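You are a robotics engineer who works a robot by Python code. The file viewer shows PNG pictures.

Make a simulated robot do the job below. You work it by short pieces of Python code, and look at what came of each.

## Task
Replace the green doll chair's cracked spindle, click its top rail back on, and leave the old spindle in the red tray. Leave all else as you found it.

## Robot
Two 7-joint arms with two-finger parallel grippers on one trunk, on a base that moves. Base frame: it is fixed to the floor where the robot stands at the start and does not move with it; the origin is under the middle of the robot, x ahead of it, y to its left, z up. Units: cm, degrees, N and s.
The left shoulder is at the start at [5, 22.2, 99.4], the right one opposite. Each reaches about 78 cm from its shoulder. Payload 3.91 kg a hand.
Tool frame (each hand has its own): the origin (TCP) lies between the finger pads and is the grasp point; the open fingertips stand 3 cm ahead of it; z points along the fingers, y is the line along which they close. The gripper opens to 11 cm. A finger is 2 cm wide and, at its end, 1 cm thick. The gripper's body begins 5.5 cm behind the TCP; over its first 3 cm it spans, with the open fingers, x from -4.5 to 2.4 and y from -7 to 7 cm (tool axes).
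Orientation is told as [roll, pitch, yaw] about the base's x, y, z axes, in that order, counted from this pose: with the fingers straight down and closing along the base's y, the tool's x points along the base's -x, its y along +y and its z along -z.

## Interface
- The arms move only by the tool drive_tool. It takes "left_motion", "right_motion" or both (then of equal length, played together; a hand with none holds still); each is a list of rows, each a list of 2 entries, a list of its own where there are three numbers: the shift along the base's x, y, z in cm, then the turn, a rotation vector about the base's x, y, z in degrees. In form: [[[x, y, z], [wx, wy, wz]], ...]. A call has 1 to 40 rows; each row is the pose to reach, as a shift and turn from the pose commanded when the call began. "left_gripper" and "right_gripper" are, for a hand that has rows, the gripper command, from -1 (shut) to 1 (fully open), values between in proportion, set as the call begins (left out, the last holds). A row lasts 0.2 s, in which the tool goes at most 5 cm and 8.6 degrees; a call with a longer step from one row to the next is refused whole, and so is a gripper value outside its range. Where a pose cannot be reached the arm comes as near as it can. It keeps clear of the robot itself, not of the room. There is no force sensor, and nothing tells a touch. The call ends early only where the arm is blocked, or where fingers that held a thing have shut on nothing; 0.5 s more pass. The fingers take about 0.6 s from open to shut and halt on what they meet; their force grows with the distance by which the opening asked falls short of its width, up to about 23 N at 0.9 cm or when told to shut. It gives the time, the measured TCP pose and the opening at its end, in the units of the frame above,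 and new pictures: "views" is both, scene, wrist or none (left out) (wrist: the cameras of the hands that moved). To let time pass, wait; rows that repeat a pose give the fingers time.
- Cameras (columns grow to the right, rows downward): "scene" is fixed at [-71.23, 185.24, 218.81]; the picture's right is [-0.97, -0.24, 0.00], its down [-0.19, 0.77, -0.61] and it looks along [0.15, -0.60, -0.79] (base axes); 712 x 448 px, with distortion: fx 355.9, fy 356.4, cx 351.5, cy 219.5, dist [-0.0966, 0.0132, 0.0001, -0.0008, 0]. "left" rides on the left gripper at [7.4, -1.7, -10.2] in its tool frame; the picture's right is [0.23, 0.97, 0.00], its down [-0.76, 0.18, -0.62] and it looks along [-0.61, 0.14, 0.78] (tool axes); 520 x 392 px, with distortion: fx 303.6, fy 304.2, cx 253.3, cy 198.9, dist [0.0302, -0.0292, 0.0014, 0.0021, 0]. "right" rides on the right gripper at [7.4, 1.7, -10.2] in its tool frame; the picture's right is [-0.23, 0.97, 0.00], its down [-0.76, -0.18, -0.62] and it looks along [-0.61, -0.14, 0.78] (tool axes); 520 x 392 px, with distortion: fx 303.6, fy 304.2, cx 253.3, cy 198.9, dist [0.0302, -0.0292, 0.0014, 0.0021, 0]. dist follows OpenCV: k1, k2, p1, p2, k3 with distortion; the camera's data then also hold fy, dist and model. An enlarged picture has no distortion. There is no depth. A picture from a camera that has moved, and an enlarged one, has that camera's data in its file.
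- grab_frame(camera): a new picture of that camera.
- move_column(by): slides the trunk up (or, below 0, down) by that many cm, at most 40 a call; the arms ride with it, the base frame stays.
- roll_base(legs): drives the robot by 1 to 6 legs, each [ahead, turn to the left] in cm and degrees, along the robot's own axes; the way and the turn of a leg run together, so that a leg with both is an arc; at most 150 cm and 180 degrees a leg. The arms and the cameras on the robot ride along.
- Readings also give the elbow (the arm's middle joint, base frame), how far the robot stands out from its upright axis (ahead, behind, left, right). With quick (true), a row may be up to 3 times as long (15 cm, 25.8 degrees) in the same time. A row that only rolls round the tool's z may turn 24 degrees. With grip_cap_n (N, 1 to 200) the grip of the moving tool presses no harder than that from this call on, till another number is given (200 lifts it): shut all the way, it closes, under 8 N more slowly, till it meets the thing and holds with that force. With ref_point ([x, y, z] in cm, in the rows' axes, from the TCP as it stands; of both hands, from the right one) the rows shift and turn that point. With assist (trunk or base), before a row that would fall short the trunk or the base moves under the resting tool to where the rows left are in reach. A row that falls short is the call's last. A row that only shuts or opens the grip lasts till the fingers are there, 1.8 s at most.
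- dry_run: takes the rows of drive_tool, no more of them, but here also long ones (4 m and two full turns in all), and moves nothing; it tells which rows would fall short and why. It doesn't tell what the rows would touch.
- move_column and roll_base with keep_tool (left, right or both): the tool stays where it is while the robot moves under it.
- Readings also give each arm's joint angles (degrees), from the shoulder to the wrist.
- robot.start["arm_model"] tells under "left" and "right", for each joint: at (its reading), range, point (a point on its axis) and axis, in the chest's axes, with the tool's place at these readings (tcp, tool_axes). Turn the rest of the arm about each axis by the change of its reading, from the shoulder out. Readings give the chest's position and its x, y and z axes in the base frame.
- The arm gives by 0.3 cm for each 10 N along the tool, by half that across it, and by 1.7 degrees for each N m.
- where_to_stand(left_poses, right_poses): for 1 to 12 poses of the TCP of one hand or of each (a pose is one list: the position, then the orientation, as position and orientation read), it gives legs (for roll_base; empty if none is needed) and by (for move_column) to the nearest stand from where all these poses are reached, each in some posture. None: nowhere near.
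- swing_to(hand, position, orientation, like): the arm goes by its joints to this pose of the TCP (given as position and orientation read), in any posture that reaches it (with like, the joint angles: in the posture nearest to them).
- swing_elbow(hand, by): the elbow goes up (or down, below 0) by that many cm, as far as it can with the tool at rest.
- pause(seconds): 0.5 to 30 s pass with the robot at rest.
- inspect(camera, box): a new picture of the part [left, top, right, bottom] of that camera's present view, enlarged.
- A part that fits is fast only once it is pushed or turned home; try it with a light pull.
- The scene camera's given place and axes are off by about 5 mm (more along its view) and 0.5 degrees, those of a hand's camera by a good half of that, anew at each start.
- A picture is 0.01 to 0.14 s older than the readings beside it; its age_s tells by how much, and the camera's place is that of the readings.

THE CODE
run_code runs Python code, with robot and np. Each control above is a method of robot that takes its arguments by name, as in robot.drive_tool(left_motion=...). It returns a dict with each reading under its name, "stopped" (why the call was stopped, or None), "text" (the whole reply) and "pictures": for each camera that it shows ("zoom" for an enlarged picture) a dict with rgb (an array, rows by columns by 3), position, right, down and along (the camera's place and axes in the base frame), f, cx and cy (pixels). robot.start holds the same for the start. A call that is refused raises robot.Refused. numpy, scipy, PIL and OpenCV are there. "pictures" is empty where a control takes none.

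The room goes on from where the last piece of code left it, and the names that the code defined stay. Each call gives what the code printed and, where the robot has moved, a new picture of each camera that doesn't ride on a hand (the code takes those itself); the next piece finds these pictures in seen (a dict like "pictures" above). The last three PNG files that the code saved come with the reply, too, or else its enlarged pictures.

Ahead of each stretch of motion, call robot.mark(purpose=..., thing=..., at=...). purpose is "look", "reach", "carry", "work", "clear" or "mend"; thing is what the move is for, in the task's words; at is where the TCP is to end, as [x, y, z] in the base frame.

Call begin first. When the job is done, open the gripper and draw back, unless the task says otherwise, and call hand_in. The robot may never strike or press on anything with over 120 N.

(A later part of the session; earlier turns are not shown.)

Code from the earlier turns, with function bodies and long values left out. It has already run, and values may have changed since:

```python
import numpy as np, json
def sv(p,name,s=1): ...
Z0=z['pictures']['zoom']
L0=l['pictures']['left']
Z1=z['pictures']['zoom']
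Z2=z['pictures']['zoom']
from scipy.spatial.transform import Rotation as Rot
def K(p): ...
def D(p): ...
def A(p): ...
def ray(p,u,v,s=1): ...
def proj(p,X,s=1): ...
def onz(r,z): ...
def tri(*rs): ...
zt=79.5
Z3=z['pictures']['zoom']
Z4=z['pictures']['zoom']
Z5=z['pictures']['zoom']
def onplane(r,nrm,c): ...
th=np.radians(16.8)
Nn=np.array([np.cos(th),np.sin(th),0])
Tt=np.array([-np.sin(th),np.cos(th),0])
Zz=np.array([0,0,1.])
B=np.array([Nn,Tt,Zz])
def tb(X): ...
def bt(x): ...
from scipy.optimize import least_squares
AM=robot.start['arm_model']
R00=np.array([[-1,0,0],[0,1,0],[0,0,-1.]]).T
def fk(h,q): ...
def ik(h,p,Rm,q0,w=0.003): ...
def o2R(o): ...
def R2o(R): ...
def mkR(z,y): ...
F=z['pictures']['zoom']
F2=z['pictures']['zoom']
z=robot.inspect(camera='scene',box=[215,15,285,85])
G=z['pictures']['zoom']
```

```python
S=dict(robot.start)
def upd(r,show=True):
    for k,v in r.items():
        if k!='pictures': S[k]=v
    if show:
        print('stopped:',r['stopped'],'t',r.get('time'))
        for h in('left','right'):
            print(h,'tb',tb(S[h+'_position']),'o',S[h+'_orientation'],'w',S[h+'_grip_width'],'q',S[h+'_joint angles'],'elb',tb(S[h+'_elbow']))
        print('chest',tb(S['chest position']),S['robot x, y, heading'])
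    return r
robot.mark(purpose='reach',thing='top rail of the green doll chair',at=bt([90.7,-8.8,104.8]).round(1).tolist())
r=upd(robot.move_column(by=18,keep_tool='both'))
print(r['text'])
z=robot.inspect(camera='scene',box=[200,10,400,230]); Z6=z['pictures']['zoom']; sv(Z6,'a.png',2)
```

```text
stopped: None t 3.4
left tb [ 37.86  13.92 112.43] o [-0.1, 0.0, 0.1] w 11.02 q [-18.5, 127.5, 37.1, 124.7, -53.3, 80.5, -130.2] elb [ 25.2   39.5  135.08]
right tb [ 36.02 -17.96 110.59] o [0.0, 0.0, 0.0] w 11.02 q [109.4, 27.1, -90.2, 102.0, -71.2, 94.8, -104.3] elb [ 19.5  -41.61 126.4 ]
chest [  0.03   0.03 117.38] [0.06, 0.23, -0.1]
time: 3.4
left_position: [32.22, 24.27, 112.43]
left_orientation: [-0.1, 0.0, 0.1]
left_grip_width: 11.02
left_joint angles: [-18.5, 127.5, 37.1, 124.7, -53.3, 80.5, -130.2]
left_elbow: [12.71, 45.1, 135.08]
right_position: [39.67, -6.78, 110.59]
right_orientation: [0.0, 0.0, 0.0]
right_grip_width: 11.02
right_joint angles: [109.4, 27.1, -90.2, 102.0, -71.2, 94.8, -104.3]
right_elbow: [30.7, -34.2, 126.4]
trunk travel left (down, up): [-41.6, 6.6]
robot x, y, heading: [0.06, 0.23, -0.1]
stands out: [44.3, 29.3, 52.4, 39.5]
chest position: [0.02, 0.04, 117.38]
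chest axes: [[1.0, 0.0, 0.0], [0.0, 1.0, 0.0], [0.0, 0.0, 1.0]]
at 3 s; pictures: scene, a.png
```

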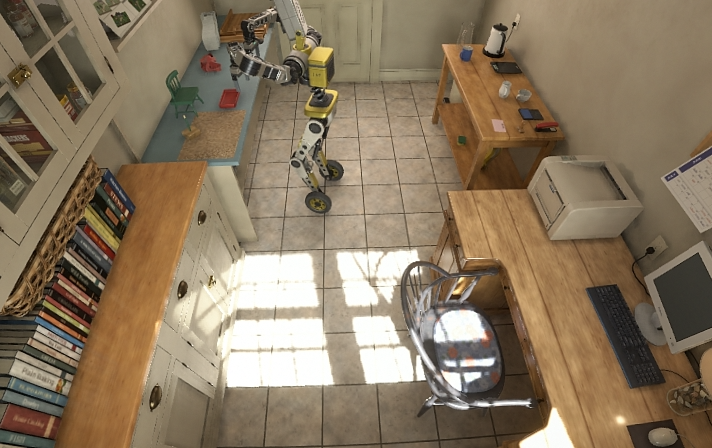

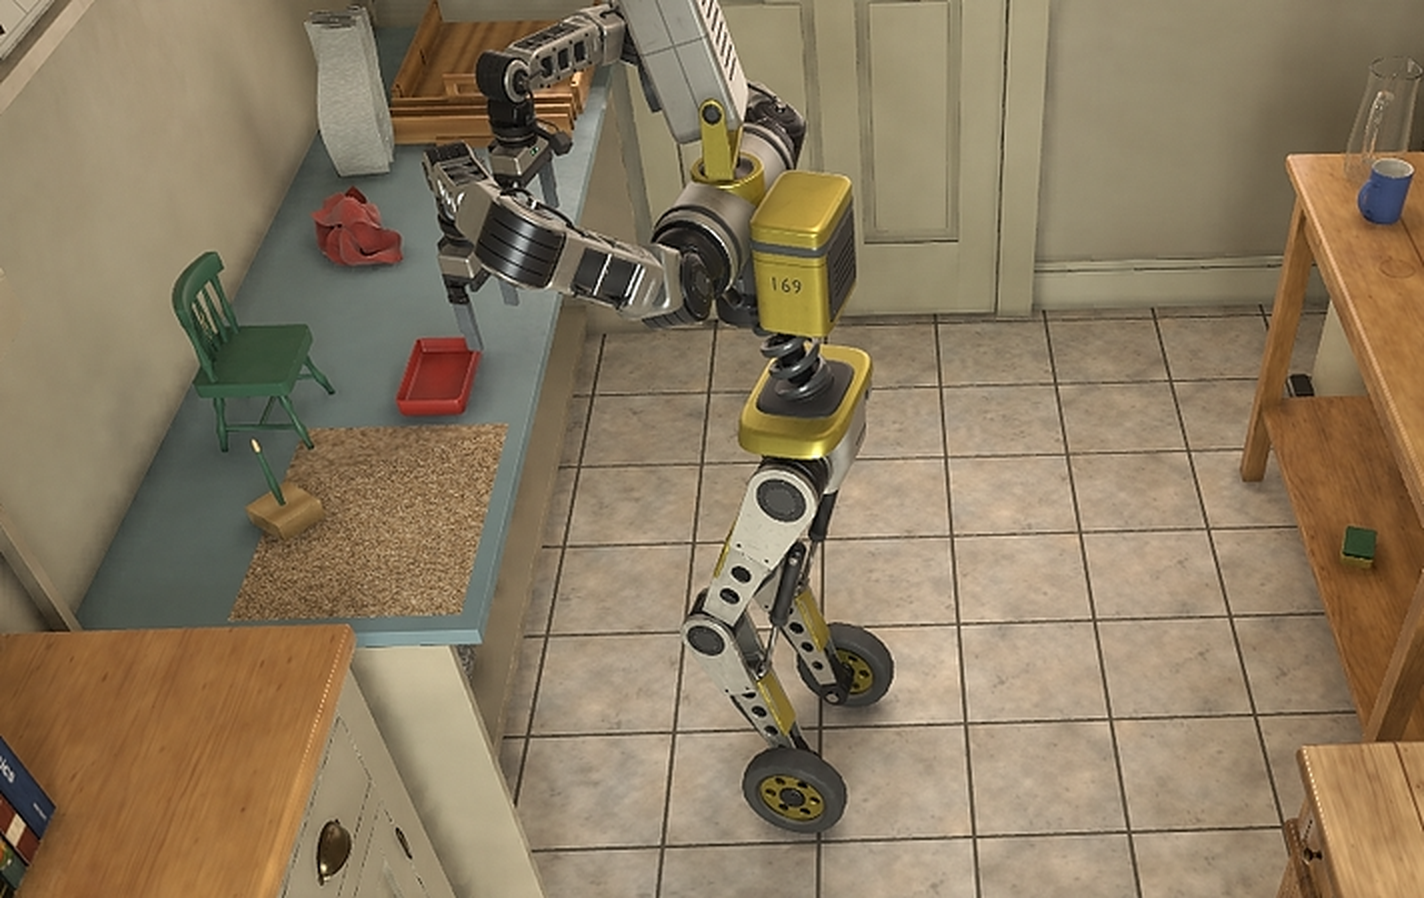

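```python
z=robot.inspect(camera='scene',box=[280,80,350,170]); Z7=z['pictures']['zoom']; sv(Z7,'a.png',2)
for y in (13,15,17,19):
    print(y,[(n,onplane(ray(Z6,*uv,2),[0,1,0],y)) for n,uv in [('hip',(778,499)),('hipfront',(746,490)),('knee',(706,637)),('guard',(731,528)),('guard2',(714,570)),('lid',(740,440))]])
print('wheel',onz(ray(Z6,792,797,2),10),onz(ray(Z6,835,690,2),10))
print('lid',onplane(ray(Z6,757,388,2),[0,1,0],0))
def Rt(zt_,yt_): return mkR(bt(zt_),bt(yt_))
RR=Rt([0,0,-1],[1,0,0]); RL=Rt([0,0,-1],[-1,0,0])
print(R2o(RR),R2o(RL))
w=robot.where_to_stand(left_poses=[list(bt([90.7,-10.3,102]))+list(R2o(RL)),list(bt([90.7,-10.3,107]))+list(R2o(RL)),list(bt([77.3,17.5,92.5]))+list(R2o(RL))],right_poses=[list(bt([90.7,-8.8,105]))+list(R2o(RR)),list(bt([90.7,-8.8,110]))+list(R2o(RR))])
print(w['text'])
```

```text
13 [('hip', array([-3.35, 13.  , 77.48])), ('hipfront', array([ 2.03, 13.  , 78.25])), ('knee', array([13.49, 13.  , 43.36])), ('guard', array([ 5.58, 13.  , 69.86])), ('guard2', array([ 9.84, 13.  , 59.93])), ('lid', array([ 2.  , 13.  , 87.78]))]
15 [('hip', array([-4.14, 15.  , 79.12])), ('hipfront', array([ 1.18, 15.  , 79.88])), ('knee', array([12.51, 15.  , 45.4 ])), ('guard', array([ 4.68, 15.  , 71.59])), ('guard2', array([ 8.9 , 15.  , 61.77])), ('lid', array([ 1.15, 15.  , 89.3 ]))]
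17 [('hip', array([-4.92, 17.  , 80.76])), ('hipfront', array([ 0.33, 17.  , 81.51])), ('knee', array([11.53, 17.  , 47.43])), ('guard', array([ 3.79, 17.  , 73.32])), ('guard2', array([ 7.96, 17.  , 63.62])), ('lid', array([ 0.3 , 17.  , 90.82]))]
19 [('hip', array([-5.71, 19.  , 82.4 ])), ('hipfront', array([-0.52, 19.  , 83.15])), ('knee', array([10.54, 19.  , 49.47])), ('guard', array([ 2.9 , 19.  , 75.05])), ('guard2', array([ 7.02, 19.  , 65.46])), ('lid', array([-0.55, 19.  , 92.35]))]
wheel [-2.43 19.45 10.  ] [ -2.31 -11.09  10.  ]
lid [ 3.45 -0.   88.5 ]
[  0.    0.  -73.2] [  0.    0.  106.8]
legs: None
by: None
at 3 s; pictures: scene, a.png
```

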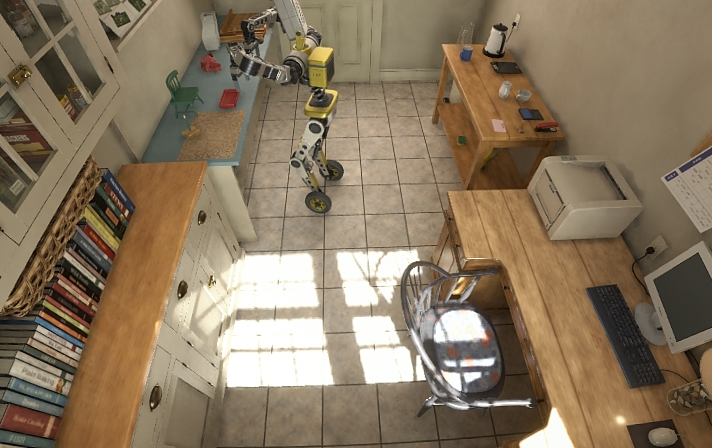

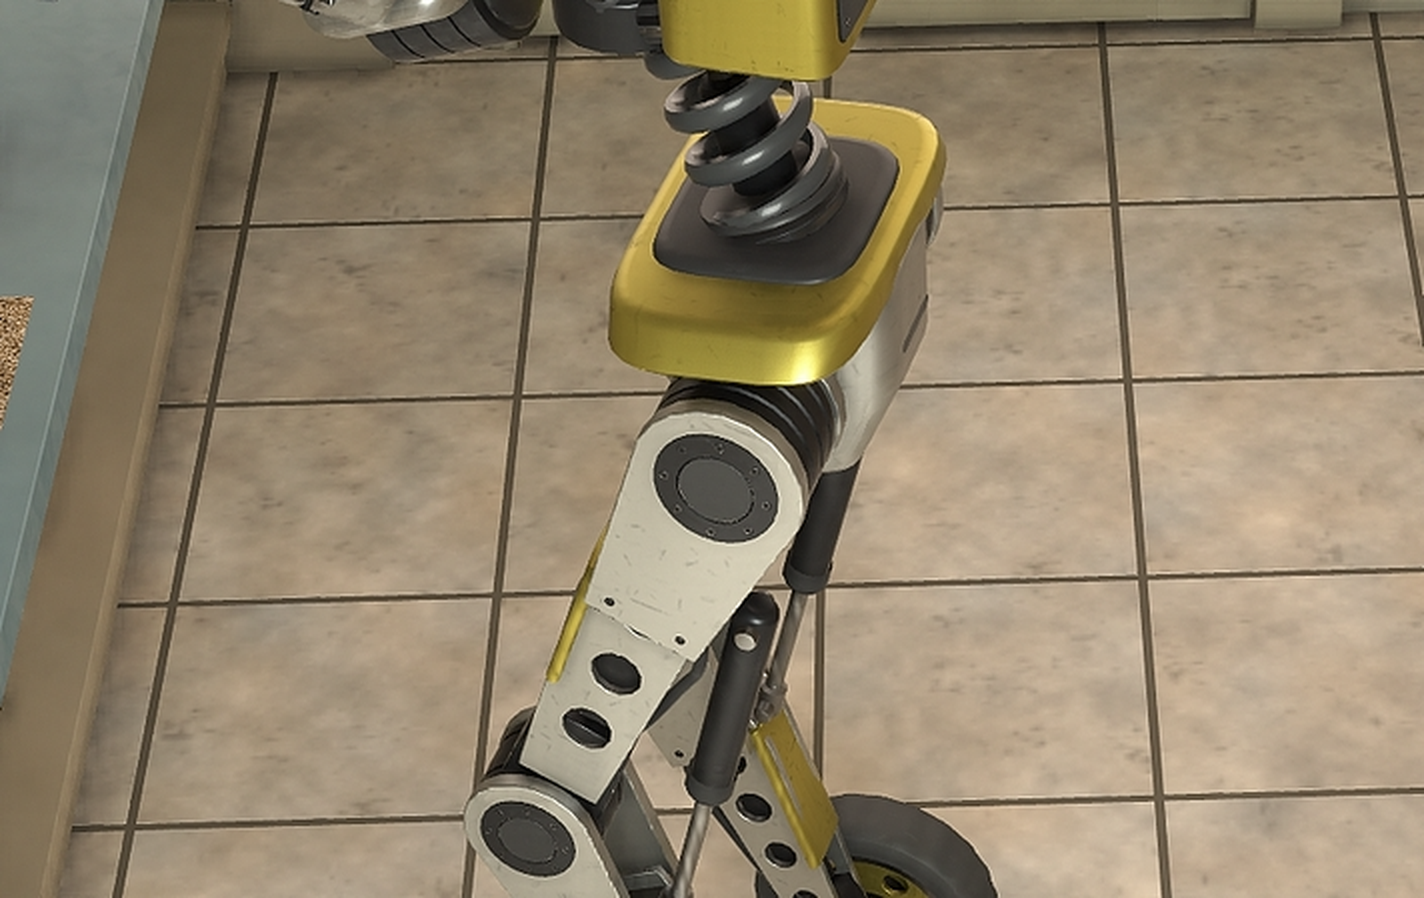

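```python
def endof(legs,x=0.06,y=0.23,h=-0.1):
    for L,a in legs:
        if abs(a)<1e-6: x+=L*np.cos(np.radians(h)); y+=L*np.sin(np.radians(h))
        else:
            c=2*L/np.radians(a)*np.sin(np.radians(a/2)); x+=c*np.cos(np.radians(h+a/2)); y+=c*np.sin(np.radians(h+a/2)); h+=a
    return tb([x,y,0])[:2],round(h-16.8,1)
def P(x,R): return list(map(float,bt(x)))+list(map(float,R2o(R)))
RF=Rt([1,0,-0.9],[0,1,0])
for name,kw in [('R only',dict(right_poses=[P([90.7,-8.8,105],RR),P([90.7,-8.8,109],RR)])),
  ('L only',dict(left_poses=[P([90.7,-10.3,102],RL),P([90.7,-10.3,106],RL)])),
  ('R + L front',dict(right_poses=[P([90.7,-8.8,105],RR),P([90.7,-8.8,109],RR)],left_poses=[P([89.5,-10.3,100],RF),P([76,17.5,91],RF)])),
  ('both front',dict(right_poses=[P([100,-8.8,105],RF)],left_poses=[P([100,-10.3,100],RF)])),
  ('both front2',dict(right_poses=[P([95,-8.8,105],RF)],left_poses=[P([95,-10.3,100],RF)])),
  ('both front3',dict(right_poses=[P([90,-8.8,105],RF)],left_poses=[P([90,-10.3,100],RF)])),
  ('both front4',dict(right_poses=[P([85,-8.8,105],RF)],left_poses=[P([85,-10.3,100],RF)])),
  ]:
    w=robot.where_to_stand(**kw); print(name,w['text'].replace('\n',' | '), endof(w['legs']) if w.get('legs') else None)
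```

```text
R only legs: [[22.5, 0.0], [0.0, 90.0]] | by: 0.0 (array([21.65, -6.34]), 73.1)
L only legs: [[22.5, 0.0], [0.0, -60.0]] | by: 0.0 (array([21.65, -6.34]), -76.9)
R + L front legs: None | by: None None
both front legs: None | by: None None
both front2 legs: [[30.0, 0.0], [0.0, 15.0]] | by: 0.0 (array([28.83, -8.52]), -1.9)
both front3 legs: [[30.0, 0.0], [0.0, 15.0]] | by: 0.0 (array([28.83, -8.52]), -1.9)
both front4 legs: [[30.0, 0.0], [0.0, 15.0]] | by: -20.0 (array([28.83, -8.52]), -1.9)
at 3 s; pictures: scene
```

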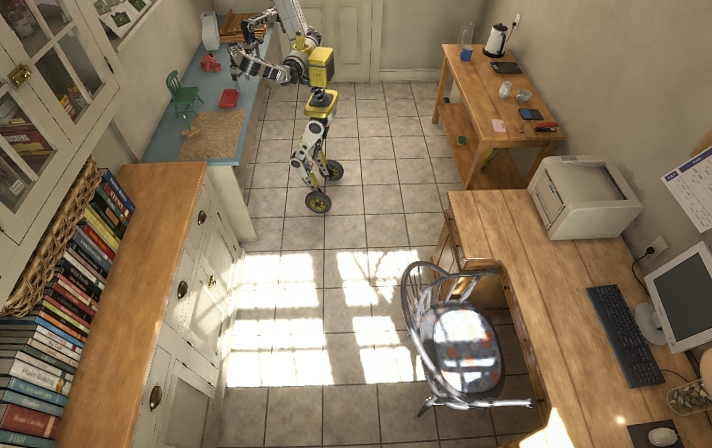

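```python
import time
t0=time.time()
for t_ in (-24,-17,-9,0,7,14):
    for n_ in (96.5,98,99.5,101):
        w=robot.where_to_stand(right_poses=[P([n_,t_,102],RF)],left_poses=[P([n_,t_,102],RF)])
        print(t_,n_,w['text'].replace('\n',' | '), endof(w['legs']) if w.get('legs') else None, round(time.time()-t0))
        if not w.get('legs'): break
```

```text
-24 96.5 legs: None | by: None None 0
-17 96.5 legs: None | by: None None 0
-9 96.5 legs: [[30.0, 0.0], [0.0, 15.0]] | by: 0.0 (array([28.83, -8.52]), -1.9) 0
-9 98 legs: [[30.0, 0.0], [0.0, 15.0]] | by: 0.0 (array([28.83, -8.52]), -1.9) 1
-9 99.5 legs: None | by: None None 1
0 96.5 legs: None | by: None None 1
7 96.5 legs: None | by: None None 1
14 96.5 legs: [[0.0, 45.0], [31.82, 0.0], [0.0, -30.0]] | by: 0.0 (array([28.19, 15.19]), -1.9) 1
14 98 legs: None | by: None None 1
at 3 s; pictures: scene
```

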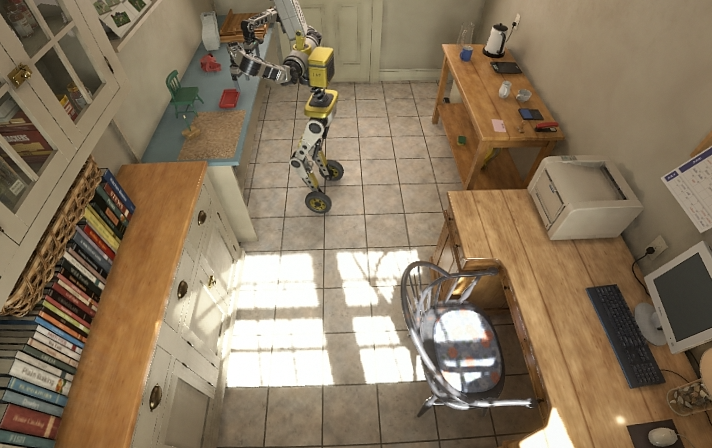

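```python
r=upd(robot.move_column(by=5))
print(S['trunk travel left (down, up)'],S['stands out'])
z=robot.inspect(camera='scene',box=[200,10,400,230]); Z6=z['pictures']['zoom']; sv(Z6,'a.png',2)
for t_ in (-24,-17,-9,0,7,14):
    for n_ in (96.5,98,99.5,101,103,105):
        w=robot.where_to_stand(right_poses=[P([n_,t_,106],RF)],left_poses=[P([n_,t_,106],RF)])
        print(t_,n_,w['text'].replace('\n',' | '), endof(w['legs']) if w.get('legs') else None)
        if not w.get('legs'): break
```

```text
stopped: None t 4.6
left tb [ 37.91  13.84 117.34] o [-0.1, 0.1, 0.1] w 11.02 q [-18.8, 127.4, 37.3, 124.8, -53.5, 80.5, -130.0] elb [ 25.25  39.63 140.04]
right tb [ 36.09 -18.01 115.58] o [0.0, 0.0, 0.0] w 11.02 q [109.3, 27.2, -90.2, 102.1, -71.4, 94.8, -104.3] elb [ 19.89 -41.26 131.27]
chest [ -0.07  -0.13 122.32] [0.06, 0.23, -0.1]
[-46.6, 1.6] [44.3, 29.3, 52.4, 39.5]
-24 96.5 legs: None | by: None None
-17 96.5 legs: None | by: None None
-9 96.5 legs: [[30.0, 0.0], [0.0, 15.0]] | by: 0.0 (array([28.83, -8.52]), -1.9)
-9 98 legs: [[30.0, 0.0], [0.0, 15.0]] | by: 0.0 (array([28.83, -8.52]), -1.9)
-9 99.5 legs: None | by: None None
0 96.5 legs: None | by: None None
7 96.5 legs: None | by: None None
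14 96.5 legs: [[0.0, 45.0], [31.82, 0.0], [0.0, -30.0]] | by: 0.0 (array([28.19, 15.19]), -1.9)
14 98 legs: None | by: None None
at 5 s; pictures: scene, a.png
```

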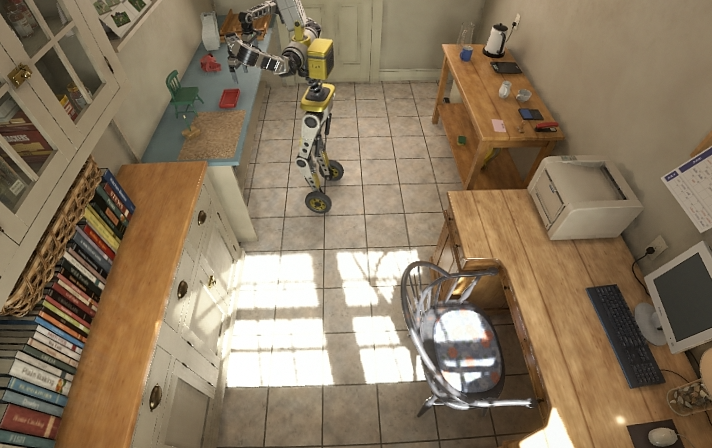

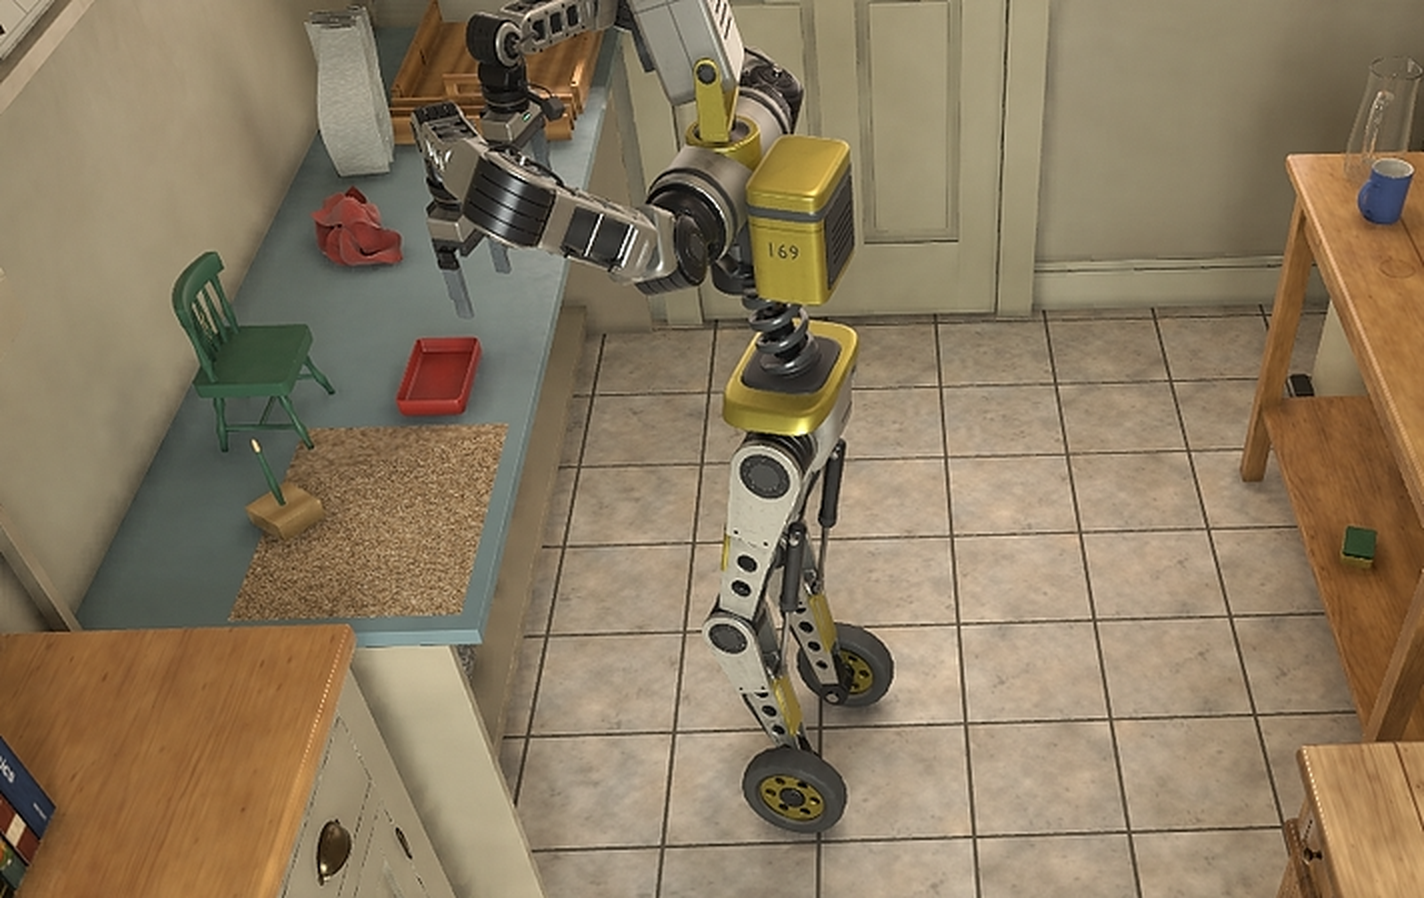

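```python
for t_ in (-60,-40,-24,-17,0,7,20):
    for n_ in (86,89,92,94,96):
        w=robot.where_to_stand(right_poses=[P([n_,t_,106],RF)],left_poses=[P([n_,t_,106],RF)])
        e=endof(w['legs']) if w.get('legs') else None
        print(t_,n_,w['text'].replace('\n',' | '), e, bt([*e[0],0])[:2] if e else None)
        if not w.get('legs'): break
```

```text
-60 86 legs: [[0.0, -49.4], [69.15, 0.0], [0.0, 64.4]] | by: 0.0 (array([ 27.92, -63.12]), -1.9) [ 44.97 -52.35]
-60 89 legs: [[0.0, -49.4], [69.15, 0.0], [0.0, 64.4]] | by: 0.0 (array([ 27.92, -63.12]), -1.9) [ 44.97 -52.35]
-60 92 legs: [[0.0, -45.0], [63.64, 0.0], [0.0, 60.0]] | by: 0.0 (array([ 30.1 , -55.94]), -1.9) [ 44.98 -44.85]
-60 94 legs: [[0.0, -45.0], [63.64, 0.0], [0.0, 60.0]] | by: 0.0 (array([ 30.1 , -55.94]), -1.9) [ 44.98 -44.85]
-60 96 legs: [[0.0, -45.0], [63.64, 0.0], [0.0, 60.0]] | by: 0.0 (array([ 30.1 , -55.94]), -1.9) [ 44.98 -44.85]
-40 86 legs: [[0.0, -38.7], [48.02, 0.0], [0.0, 53.7]] | by: 0.0 (array([ 27.25, -39.42]), -1.9) [ 37.48 -29.86]
-40 89 legs: [[0.0, -38.7], [48.02, 0.0], [0.0, 53.7]] | by: 0.0 (array([ 27.25, -39.42]), -1.9) [ 37.48 -29.86]
-40 92 legs: [[0.0, -31.0], [43.73, 0.0], [0.0, 46.0]] | by: 0.0 (array([ 29.44, -32.24]), -1.9) [ 37.5  -22.36]
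-40 94 legs: [[0.0, -31.0], [43.73, 0.0], [0.0, 46.0]] | by: 0.0 (array([ 29.44, -32.24]), -1.9) [ 37.5  -22.36]
-40 96 legs: [[0.0, -31.0], [43.73, 0.0], [0.0, 46.0]] | by: 0.0 (array([ 29.44, -32.24]), -1.9) [ 37.5  -22.36]
-24 86 legs: [[0.0, -14.0], [30.92, 0.0], [0.0, 14.0]] | by: 0.0 (array([ 26.66, -15.68]), -16.9) [30.05 -7.3 ]
-24 89 legs: [[0.0, -14.0], [30.92, 0.0], [0.0, 14.0]] | by: 0.0 (array([ 26.66, -15.68]), -16.9) [30.05 -7.3 ]
-24 92 legs: [[0.0, -31.0], [43.73, 0.0], [0.0, 46.0]] | by: 0.0 (array([ 29.44, -32.24]), -1.9) [ 37.5  -22.36]
-24 94 legs: [[0.0, -31.0], [43.73, 0.0], [0.0, 46.0]] | by: 0.0 (array([ 29.44, -32.24]), -1.9) [ 37.5  -22.36]
-24 96 legs: None | by: None None None
-17 86 legs: [[0.0, -14.0], [30.92, 0.0], [0.0, 29.0]] | by: 0.0 (array([ 26.66, -15.68]), -1.9) [30.05 -7.3 ]
-17 89 legs: [[0.0, -14.0], [30.92, 0.0], [0.0, 29.0]] | by: 0.0 (array([ 26.66, -15.68]), -1.9) [30.05 -7.3 ]
-17 92 legs: [[30.0, 0.0], [0.0, 15.0]] | by: 0.0 (array([28.83, -8.52]), -1.9) [30.06  0.18]
-17 94 legs: [[30.0, 0.0], [0.0, 15.0]] | by: 0.0 (array([28.83, -8.52]), -1.9) [30.06  0.18]
-17 96 legs: [[0.0, -14.0], [30.92, 0.0], [0.0, 29.0]] | by: 0.0 (array([ 26.66, -15.68]), -1.9) [30.05 -7.3 ]
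0 86 legs: [[0.0, 33.7], [27.04, 0.0], [0.0, -33.7]] | by: 0.0 (array([26.01,  8.02]), -16.9) [22.58 15.19]
0 89 legs: [[0.0, 33.7], [27.04, 0.0], [0.0, -33.7]] | by: 0.0 (array([26.01,  8.02]), -16.9) [22.58 15.19]
0 92 legs: [[30.0, 0.0], [0.0, 15.0]] | by: 0.0 (array([28.83, -8.52]), -1.9) [30.06  0.18]
0 94 legs: None | by: None None None
7 86 legs: [[0.0, 33.7], [27.04, 0.0], [0.0, -18.7]] | by: 0.0 (array([26.01,  8.02]), -1.9) [22.58 15.19]
7 89 legs: [[0.0, 33.7], [27.04, 0.0], [0.0, -18.7]] | by: 0.0 (array([26.01,  8.02]), -1.9) [22.58 15.19]
7 92 legs: [[0.0, 45.0], [31.82, 0.0], [0.0, -30.0]] | by: 0.0 (array([28.19, 15.19]), -1.9) [22.6  22.69]
7 94 legs: [[0.0, 45.0], [31.82, 0.0], [0.0, -30.0]] | by: 0.0 (array([28.19, 15.19]), -1.9) [22.6  22.69]
7 96 legs: None | by: None None None
20 86 legs: [[0.0, 45.0], [31.82, 0.0], [0.0, -30.0]] | by: 0.0 (array([28.19, 15.19]), -1.9) [22.6  22.69]
20 89 legs: [[0.0, 45.0], [31.82, 0.0], [0.0, -30.0]] | by: 0.0 (array([28.19, 15.19]), -1.9) [22.6  22.69]
20 92 legs: [[0.0, 45.0], [31.82, 0.0], [0.0, -30.0]] | by: 0.0 (array([28.19, 15.19]), -1.9) [22.6  22.69]
20 94 legs: [[0.0, 45.0], [31.82, 0.0], [0.0, -30.0]] | by: 0.0 (array([28.19, 15.19]), -1.9) [22.6  22.69]
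20 96 legs: None | by: None None None
at 5 s; pictures: scene
```

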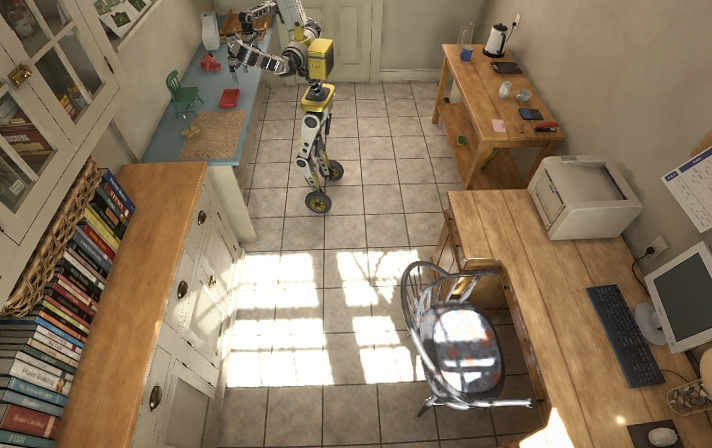

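```python
q=np.array(AM['right']['at']); 
for e in (2,10,20,30,40,50):
    q[3]=e; pts=fk('right',q)[2]; print(e,np.linalg.norm(pts[5]-pts[1]).round(1),end='; ')
print(endof([[30.2,21.9]]))
r=upd(robot.roll_base(legs=[[30.2,21.9]]))
z=robot.inspect(camera='scene',box=[150,10,350,230]); Z6=z['pictures']['zoom']; sv(Z6,'a.png',2)
L1=robot.grab_frame(camera='left')['pictures']['left']; R1=robot.grab_frame(camera='right')['pictures']['right']
sv(L1,'b.png',2);sv(R1,'c.png',2)
```

```text
2 58.6; 10 58.7; 20 58.4; 30 57.6; 40 56.4; 50 54.8; (array([29.98, -2.91]), 5.0)
stopped: None t 7.2
left tb [ 59.56  24.02 117.39] o [-0.1, 0.0, 21.9] w 11.02 q [-18.7, 127.3, 37.3, 124.8, -53.5, 80.6, -130.1] elb [ 38.2   43.17 139.82]
right tb [ 69.94  -6.23 115.6 ] o [0.0, 0.0, 21.9] w 11.02 q [109.4, 27.1, -90.1, 102.0, -71.3, 94.9, -104.3] elb [ 63.64 -33.91 131.57]
chest [ 29.55  -3.03 122.45] [29.2, 5.82, 22.1]
at 7 s; pictures: scene, a.png, b.png, c.png
```

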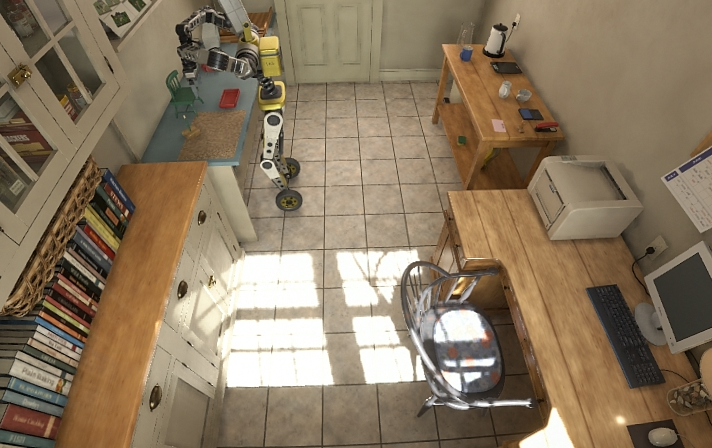

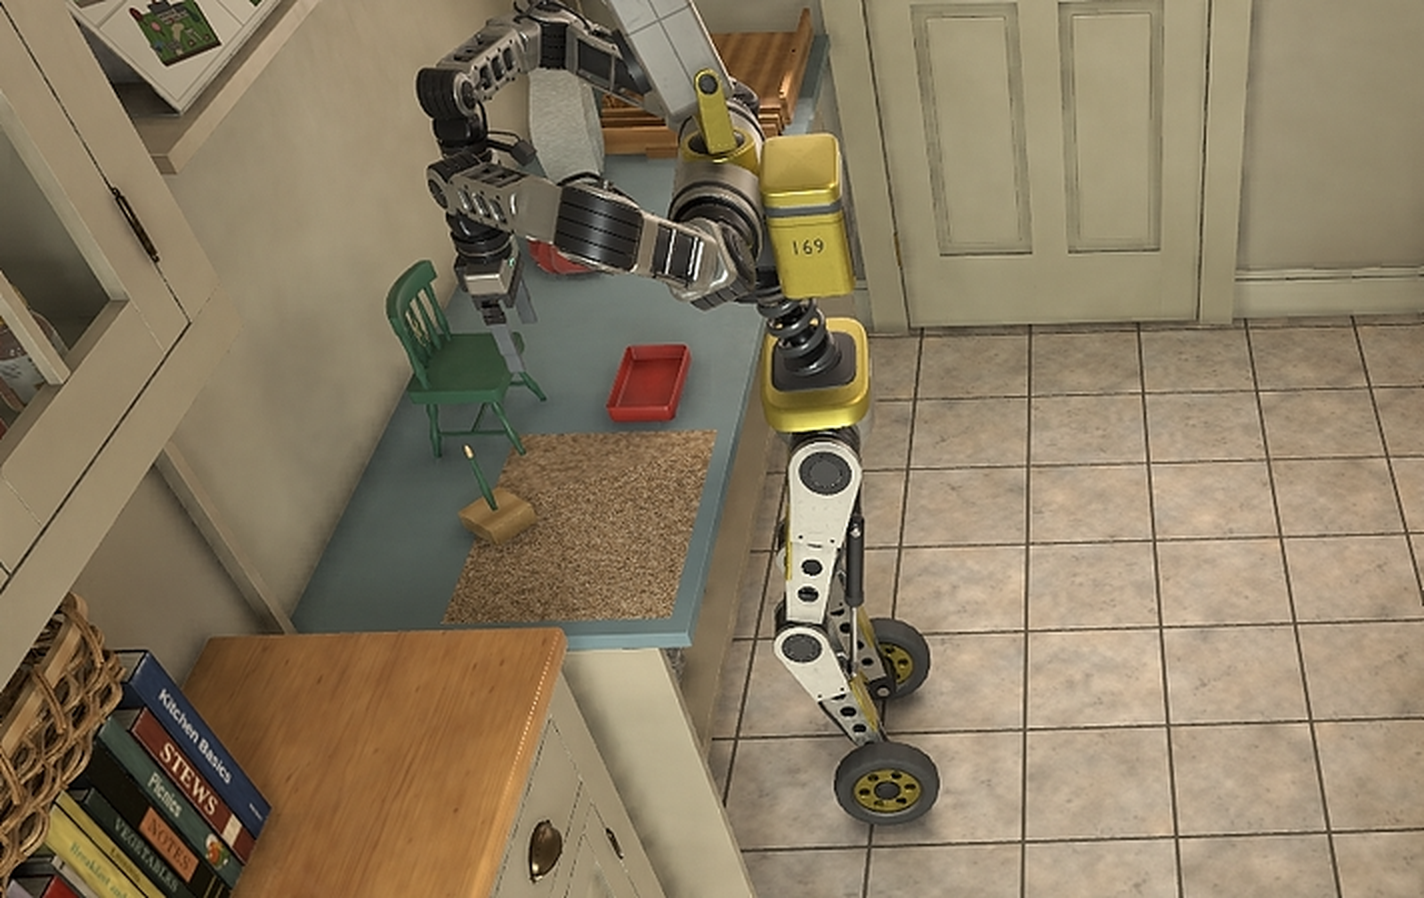

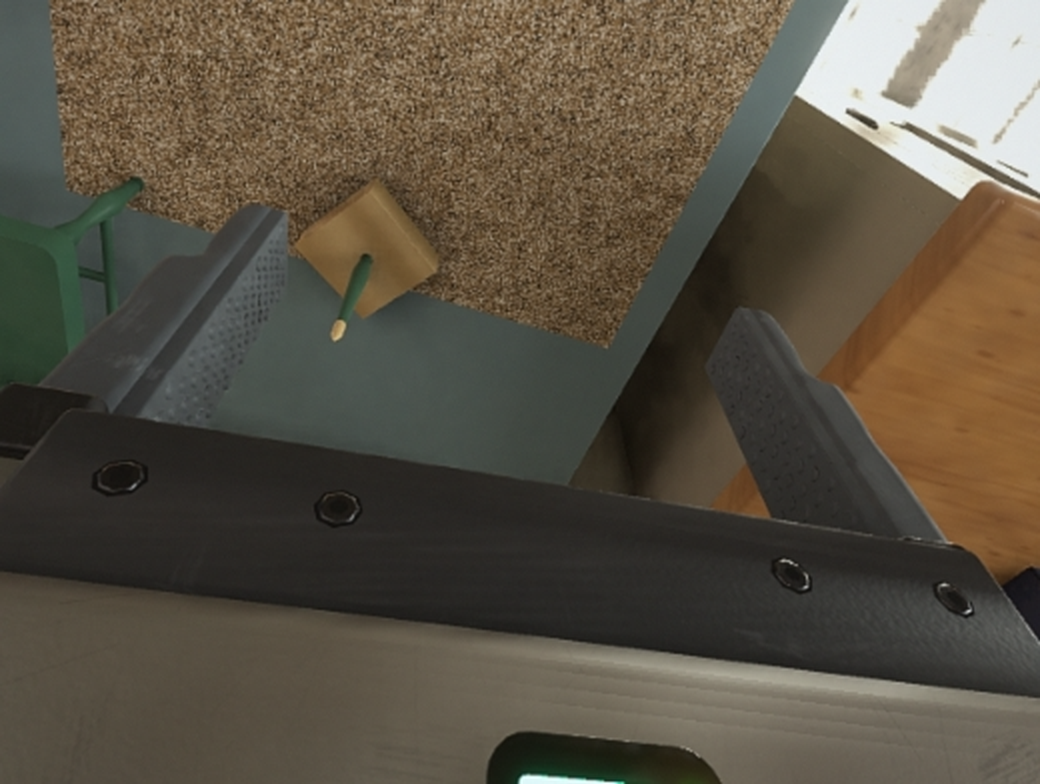

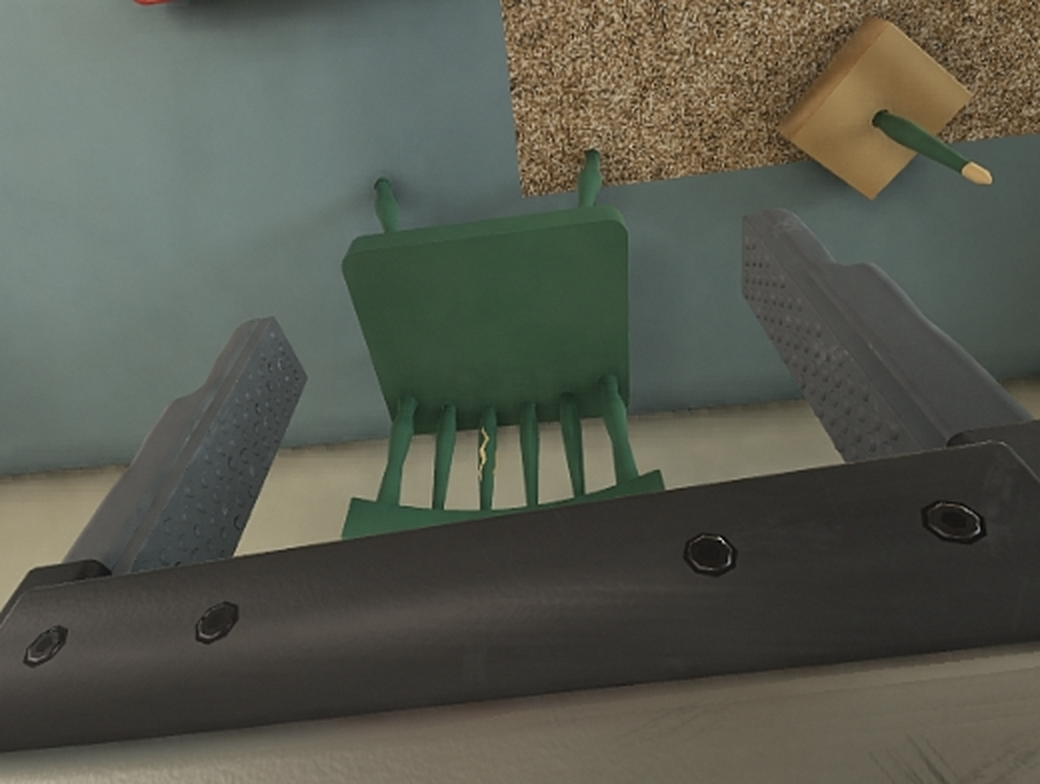

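```python
def zoom(cam,box,name=None,s=2):
    p=robot.inspect(camera=cam,box=[int(round(b)) for b in box])['pictures']['zoom']
    if name: sv(p,name,s)
    return p
RZ1=zoom('right',[160,150,340,280],'a.png')
RZ2=zoom('right',[380,0,520,105],'b.png')
Z8=zoom('scene',[80,0,170,70],'c.png')
LZ1=zoom('left',[130,80,260,180])
for n_ in (103,98,93,88): print(n_,[tb(onplane(ray(Z6,*uv,2),Nn,n_)) for uv in [(172,173),(335,0)]])
```

```text
103 [array([103.  ,  10.47, 132.28]), array([103.  , -54.5 , 129.32])]
98 [array([ 98.  ,  18.43, 135.96]), array([ 98.  , -43.77, 133.12])]
93 [array([ 93.  ,  26.4 , 139.63]), array([ 93.  , -33.04, 136.93])]
88 [array([ 88.  ,  34.37, 143.31]), array([ 88.  , -22.32, 140.73])]
at 7 s; pictures: a.png, b.png, c.png
```

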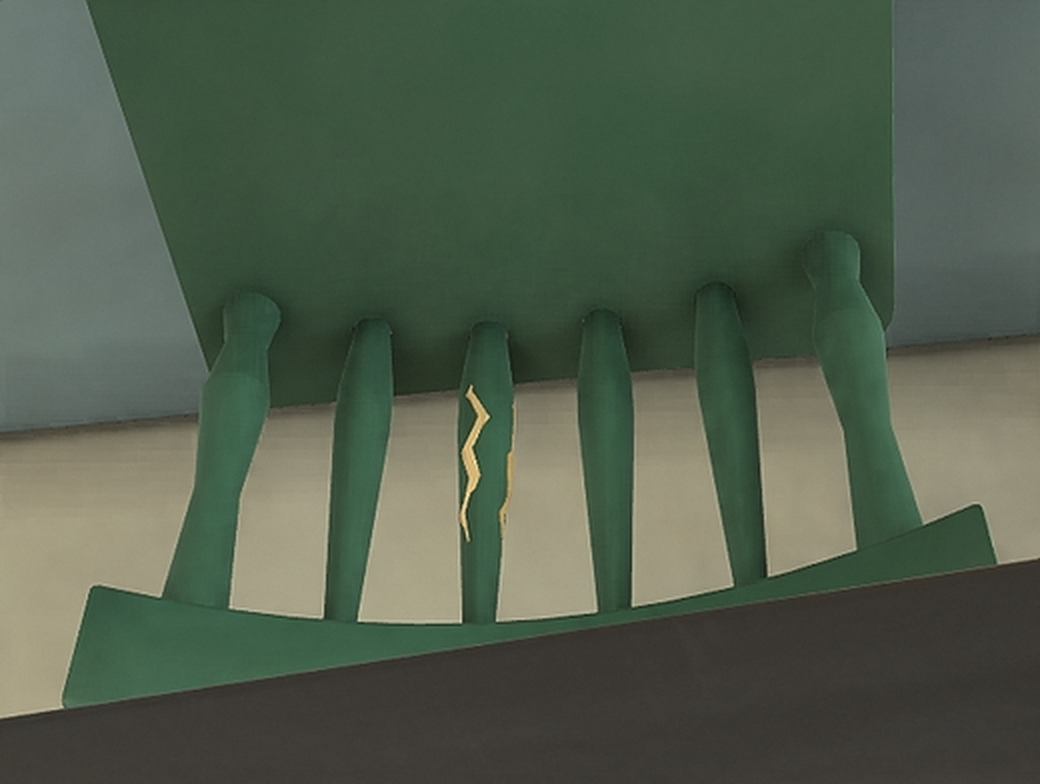

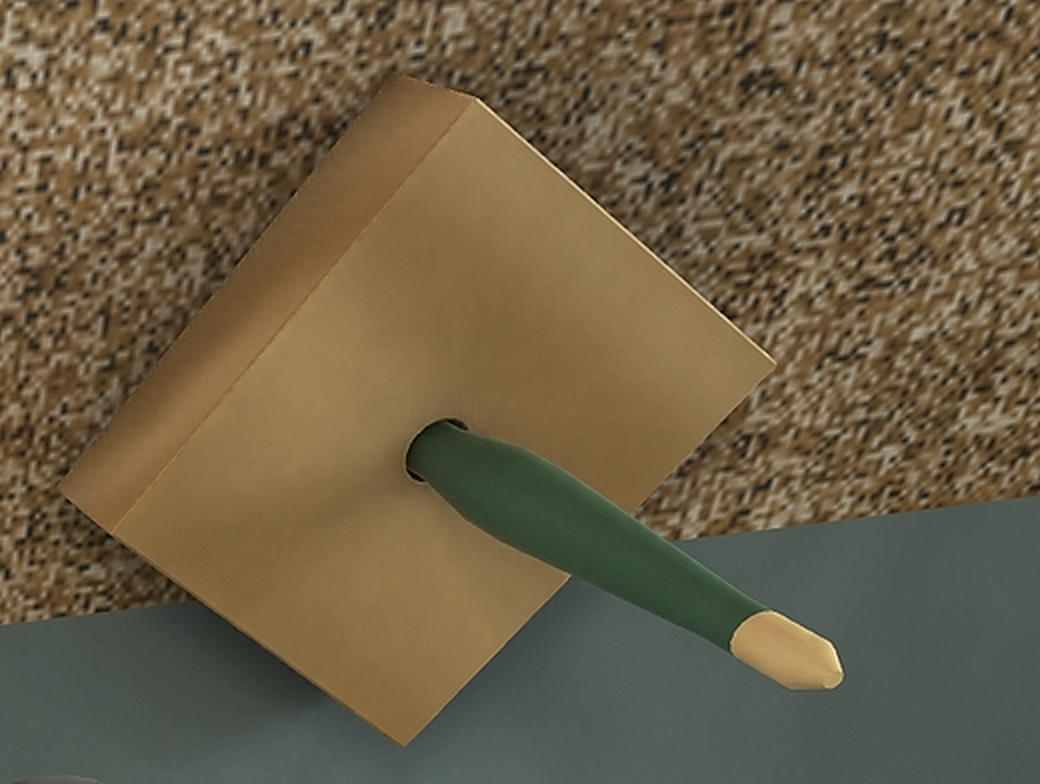

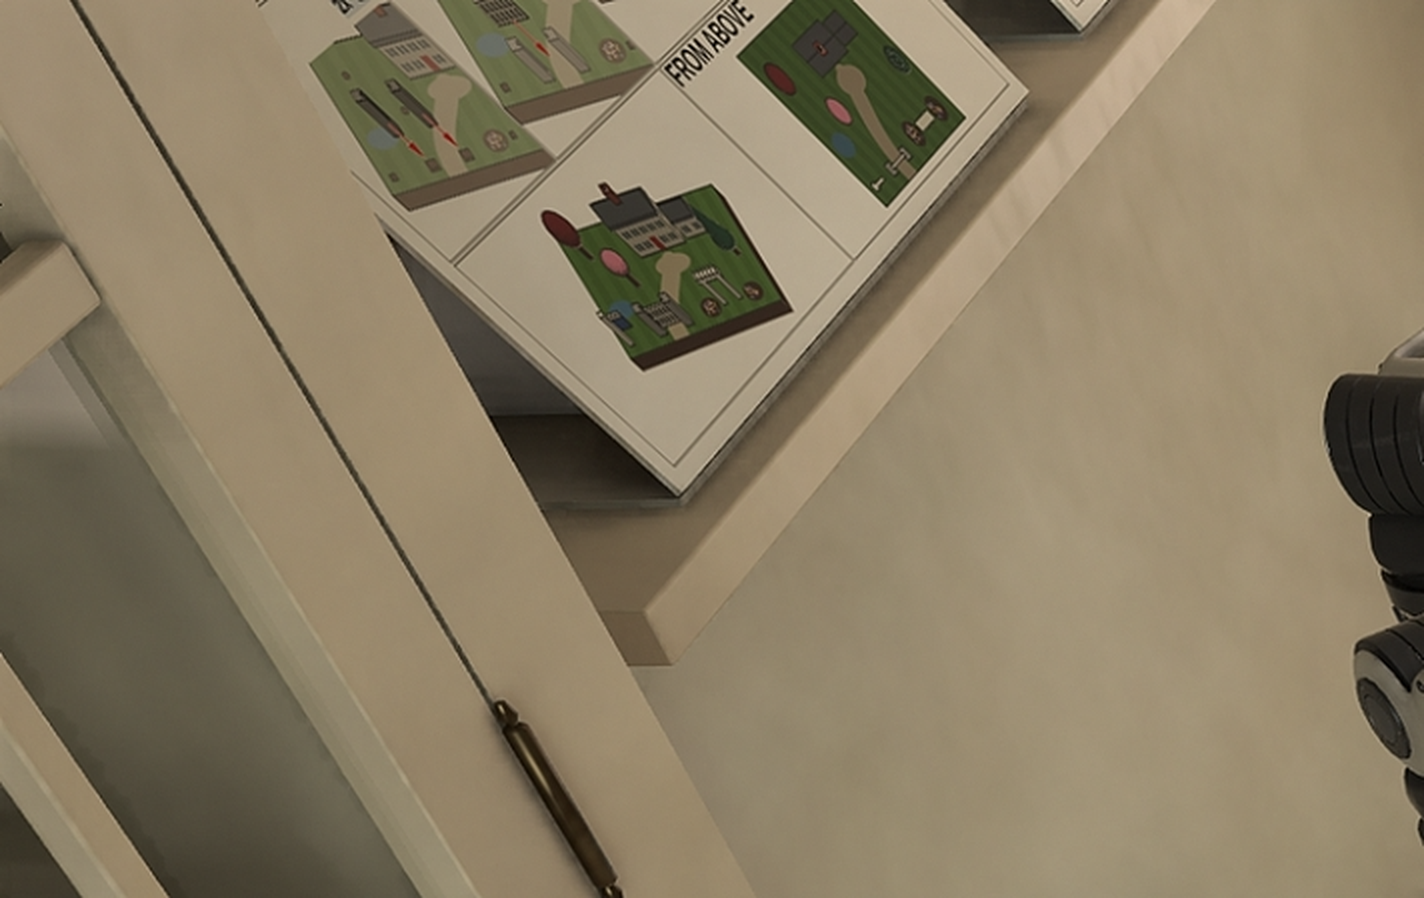

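```python
def T(*rs):
    X,e=tri(*rs); return tb(X),e
sc=[(781,541),(721,593),(679,647),(657,701),(648,757),(651,812)]
rc=[(252,314),(374,333),(489,335),(602,323),(716,297),(831,254)]
for a,b in zip(sc,rc): print(T(ray(Z5,*a,2),ray(RZ1,*b,2)), tb(onz(ray(RZ1,*b,2),92)))
print('rail R front bottom',T(ray(Z5,715,198,2),ray(RZ1,92,585,2)),'top',T(ray(Z5,674,105,2),ray(RZ1,61,704,2)))
print('rail L front bottom',T(ray(Z5,548,524,2),ray(RZ1,982,503,2)))
print('spare tip',T(ray(Z2,507,176,2),ray(RZ2,833,679,2)),T(ray(L1,336,338,2),ray(RZ2,833,679,2)),T(ray(L1,336,338,2),ray(Z2,507,176,2)))
print('spare base',T(ray(Z2,672,541,2),ray(RZ2,436,451,2)),T(ray(L1,365,260,2),ray(RZ2,436,451,2)))
print('mat corner',T(ray(Z2,806,113,2),ray(R1,523,197,2)),T(ray(L1,68,190,2),ray(R1,523,197,2)))
```

```text
(array([ 89.1 , -16.15,  91.71]), [0.24, 0.24]) [ 88.58 -16.02  92.  ]
(array([ 90.08, -13.23,  91.81]), [0.25, 0.25]) [ 89.6  -13.15  92.  ]
(array([ 90.55, -10.36,  91.82]), [0.26, 0.26]) [ 90.07 -10.31  92.  ]
(array([90.44, -7.48, 91.89]), [0.21, 0.21]) [90.08 -7.47 92.  ]
(array([89.96, -4.59, 91.91]), [0.18, 0.18]) [89.65 -4.59 92.  ]
(array([89.06, -1.72, 91.92]), [0.22, 0.22]) [88.72 -1.74 92.  ]
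rail R front bottom (array([ 87.74, -17.88, 101.62]), [0.12, 0.12]) top (array([ 87.87, -17.96, 104.45]), [0.06, 0.06])
rail L front bottom (array([ 87.53,  -0.09, 101.98]), [0.11, 0.11])
spare tip (array([76.89, 17.95, 94.36]), [0.19, 0.19]) (array([76.46, 17.74, 94.33]), [0.23, 0.23]) (array([76.91, 17.64, 93.99]), [0.39, 0.39])
spare base (array([76.83, 17.9 , 82.65]), [0.23, 0.23]) (array([76.35, 17.54, 83.05]), [0.11, 0.11])
mat corner (array([79.76, -6.25, 79.53]), [0.22, 0.22]) (array([79.56, -6.29, 79.46]), [0.0, 0.0])
at 7 s; pictures: none, as the robot has not moved
```

```python
from scipy.spatial.transform import Slerp
from scipy.ndimage import gaussian_filter1d
CMD={}
def sync(h): CMD[h]=(np.array(S[h+'_position'],float),o2R(S[h+'_orientation']))
sync('left');sync('right')
def dense(h,wps,vl,va,blend):
    ps=[CMD[h][0]]+[bt(w[0]) for w in wps]; Rs=[CMD[h][1]]+[w[1] for w in wps]
    rr=Rot.from_matrix(np.array(Rs))
    d=[max(np.linalg.norm(ps[i+1]-ps[i])/vl,np.degrees((rr[i+1]*rr[i].inv()).magnitude())/va,1e-3) for i in range(len(wps))]
    s=np.r_[0,np.cumsum(d)]; u=np.linspace(0,s[-1],400)
    Pp=np.array([np.interp(u,s,np.array(ps)[:,k]) for k in range(3)]).T
    Q=Slerp(s,rr)(np.clip(u,0,s[-1])).as_quat()
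    for i in range(1,len(Q)):
        if Q[i]@Q[i-1]<0: Q[i]*=-1
    if len(wps)>1 and blend>0:
        sg=min(blend/s[-1]*400,60); X=np.c_[Pp,Q]
        E=np.r_[2*X[0]-X[:0:-1],X,2*X[-1]-X[-2::-1]]
        X=gaussian_filter1d(E,sg,axis=0)[399:799]; Pp,Q=X[:,:3],X[:,3:]
    return Pp,Q,s[-1]
def prof(n):
    x=(np.arange(n)+0.5); ramp=min(2.5,n/2); v=np.minimum(1,np.minimum(x,n-x)/ramp); return np.cumsum(v)/v.sum(), v.sum()/v.max()
def plan(vl=4.2,va=7.8,blend=0.5,nmin=1,**hw):
    ds={h:dense(h,w,vl,va,blend) for h,w in hw.items()}
    need=max(d[2] for d in ds.values()); n=nmin
    while prof(n)[1]<need: n+=1
    f=prof(n)[0]*399; out={}
    for h,(Pp,Q,_) in ds.items():
        p=np.array([np.interp(f,np.arange(400),Pp[:,k]) for k in range(3)]).T
        q=np.array([np.interp(f,np.arange(400),Q[:,k]) for k in range(4)]).T
        rv=np.degrees((Rot.from_quat(q)*Rot.from_matrix(CMD[h][1]).inv()).as_rotvec())
        out[h+'_motion']=[[(p[i]-CMD[h][0]).round(3).tolist(),rv[i].round(3).tolist()] for i in range(n)]
    return out
def go(m,**kw):
    r=robot.drive_tool(**m,**kw); upd(r)
    for h in('left','right'):
        if h+'_motion' in m:
            a,b=m[h+'_motion'][-1]
            CMD[h]=(CMD[h][0]+a,Rot.from_rotvec(np.radians(b)).as_matrix()@CMD[h][1])
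            print(h,'cmd',tb(CMD[h][0]),'err',tb(np.array(S[h+'_position'])-CMD[h][0]),'rot',tb(np.degrees(Rot.from_matrix(o2R(S[h+'_orientation'])@CMD[h][1].T).as_rotvec())))
    if r['stopped']: print(r['text'])
    return r
def rotn(axis,deg): return Rot.from_rotvec(bt(axis)*np.radians(deg)).as_matrix()
RRg=rotn([1,0,0],20)@RR
print('tool z',tb(RRg[:,2]))
def RFp(t): return Rt([np.cos(np.radians(t)),0,-np.sin(np.radians(t))],[0,1,0])
RLg=RFp(42)
m=plan(right=[([90.4,-10.2,110.3],RRg)],left=[([75,-8.9,102.5],RLg)])
print(len(m['left_motion']))
print(robot.dry_run(**m)['text'])
m2=plan(right=[([90.4,-10.2,110.3],RRg),([90.4,-9.4,104.8],RRg)])
print(robot.dry_run(**m2)['text'])
m2=plan(left=[([75,-8.9,102.5],RLg),([84,-8.9,94.5],RLg),([89.5,-10.3,101],RLg),([89.5,-10.3,106],RLg)])
print(robot.dry_run(**m2)['text'])
```

```text
tool z [ 0.    0.34 -0.94]
15
left hand would fall short: row 8, 9, 10, 11, 12, 13, 14, 15 (row 8: joint 1, 2 at its end (1 is at the shoulder); short by 2.5 cm and 3.0 degrees; another posture of the arm reaches the last pose; with assist the robot looks for a place from which the rows are in reach)
every row is in reach
left hand would fall short: row 6, 7, 8, 9, 10, 11, 12, 13, 14, 15, 16, 17, 18 (row 6: joint 1, 2 at its end (1 is at the shoulder); short by 1.2 cm and 1.0 degrees; no clear posture reaches the last pose from here; it does with the base 20.0 cm ahead and 0.0 to the left; it does with the tool turned by [-19.0, -6.0, -22.0] degrees about the base axes; with assist the robot looks for a place from which the rows are in reach)
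at 7 s; pictures: scene
```

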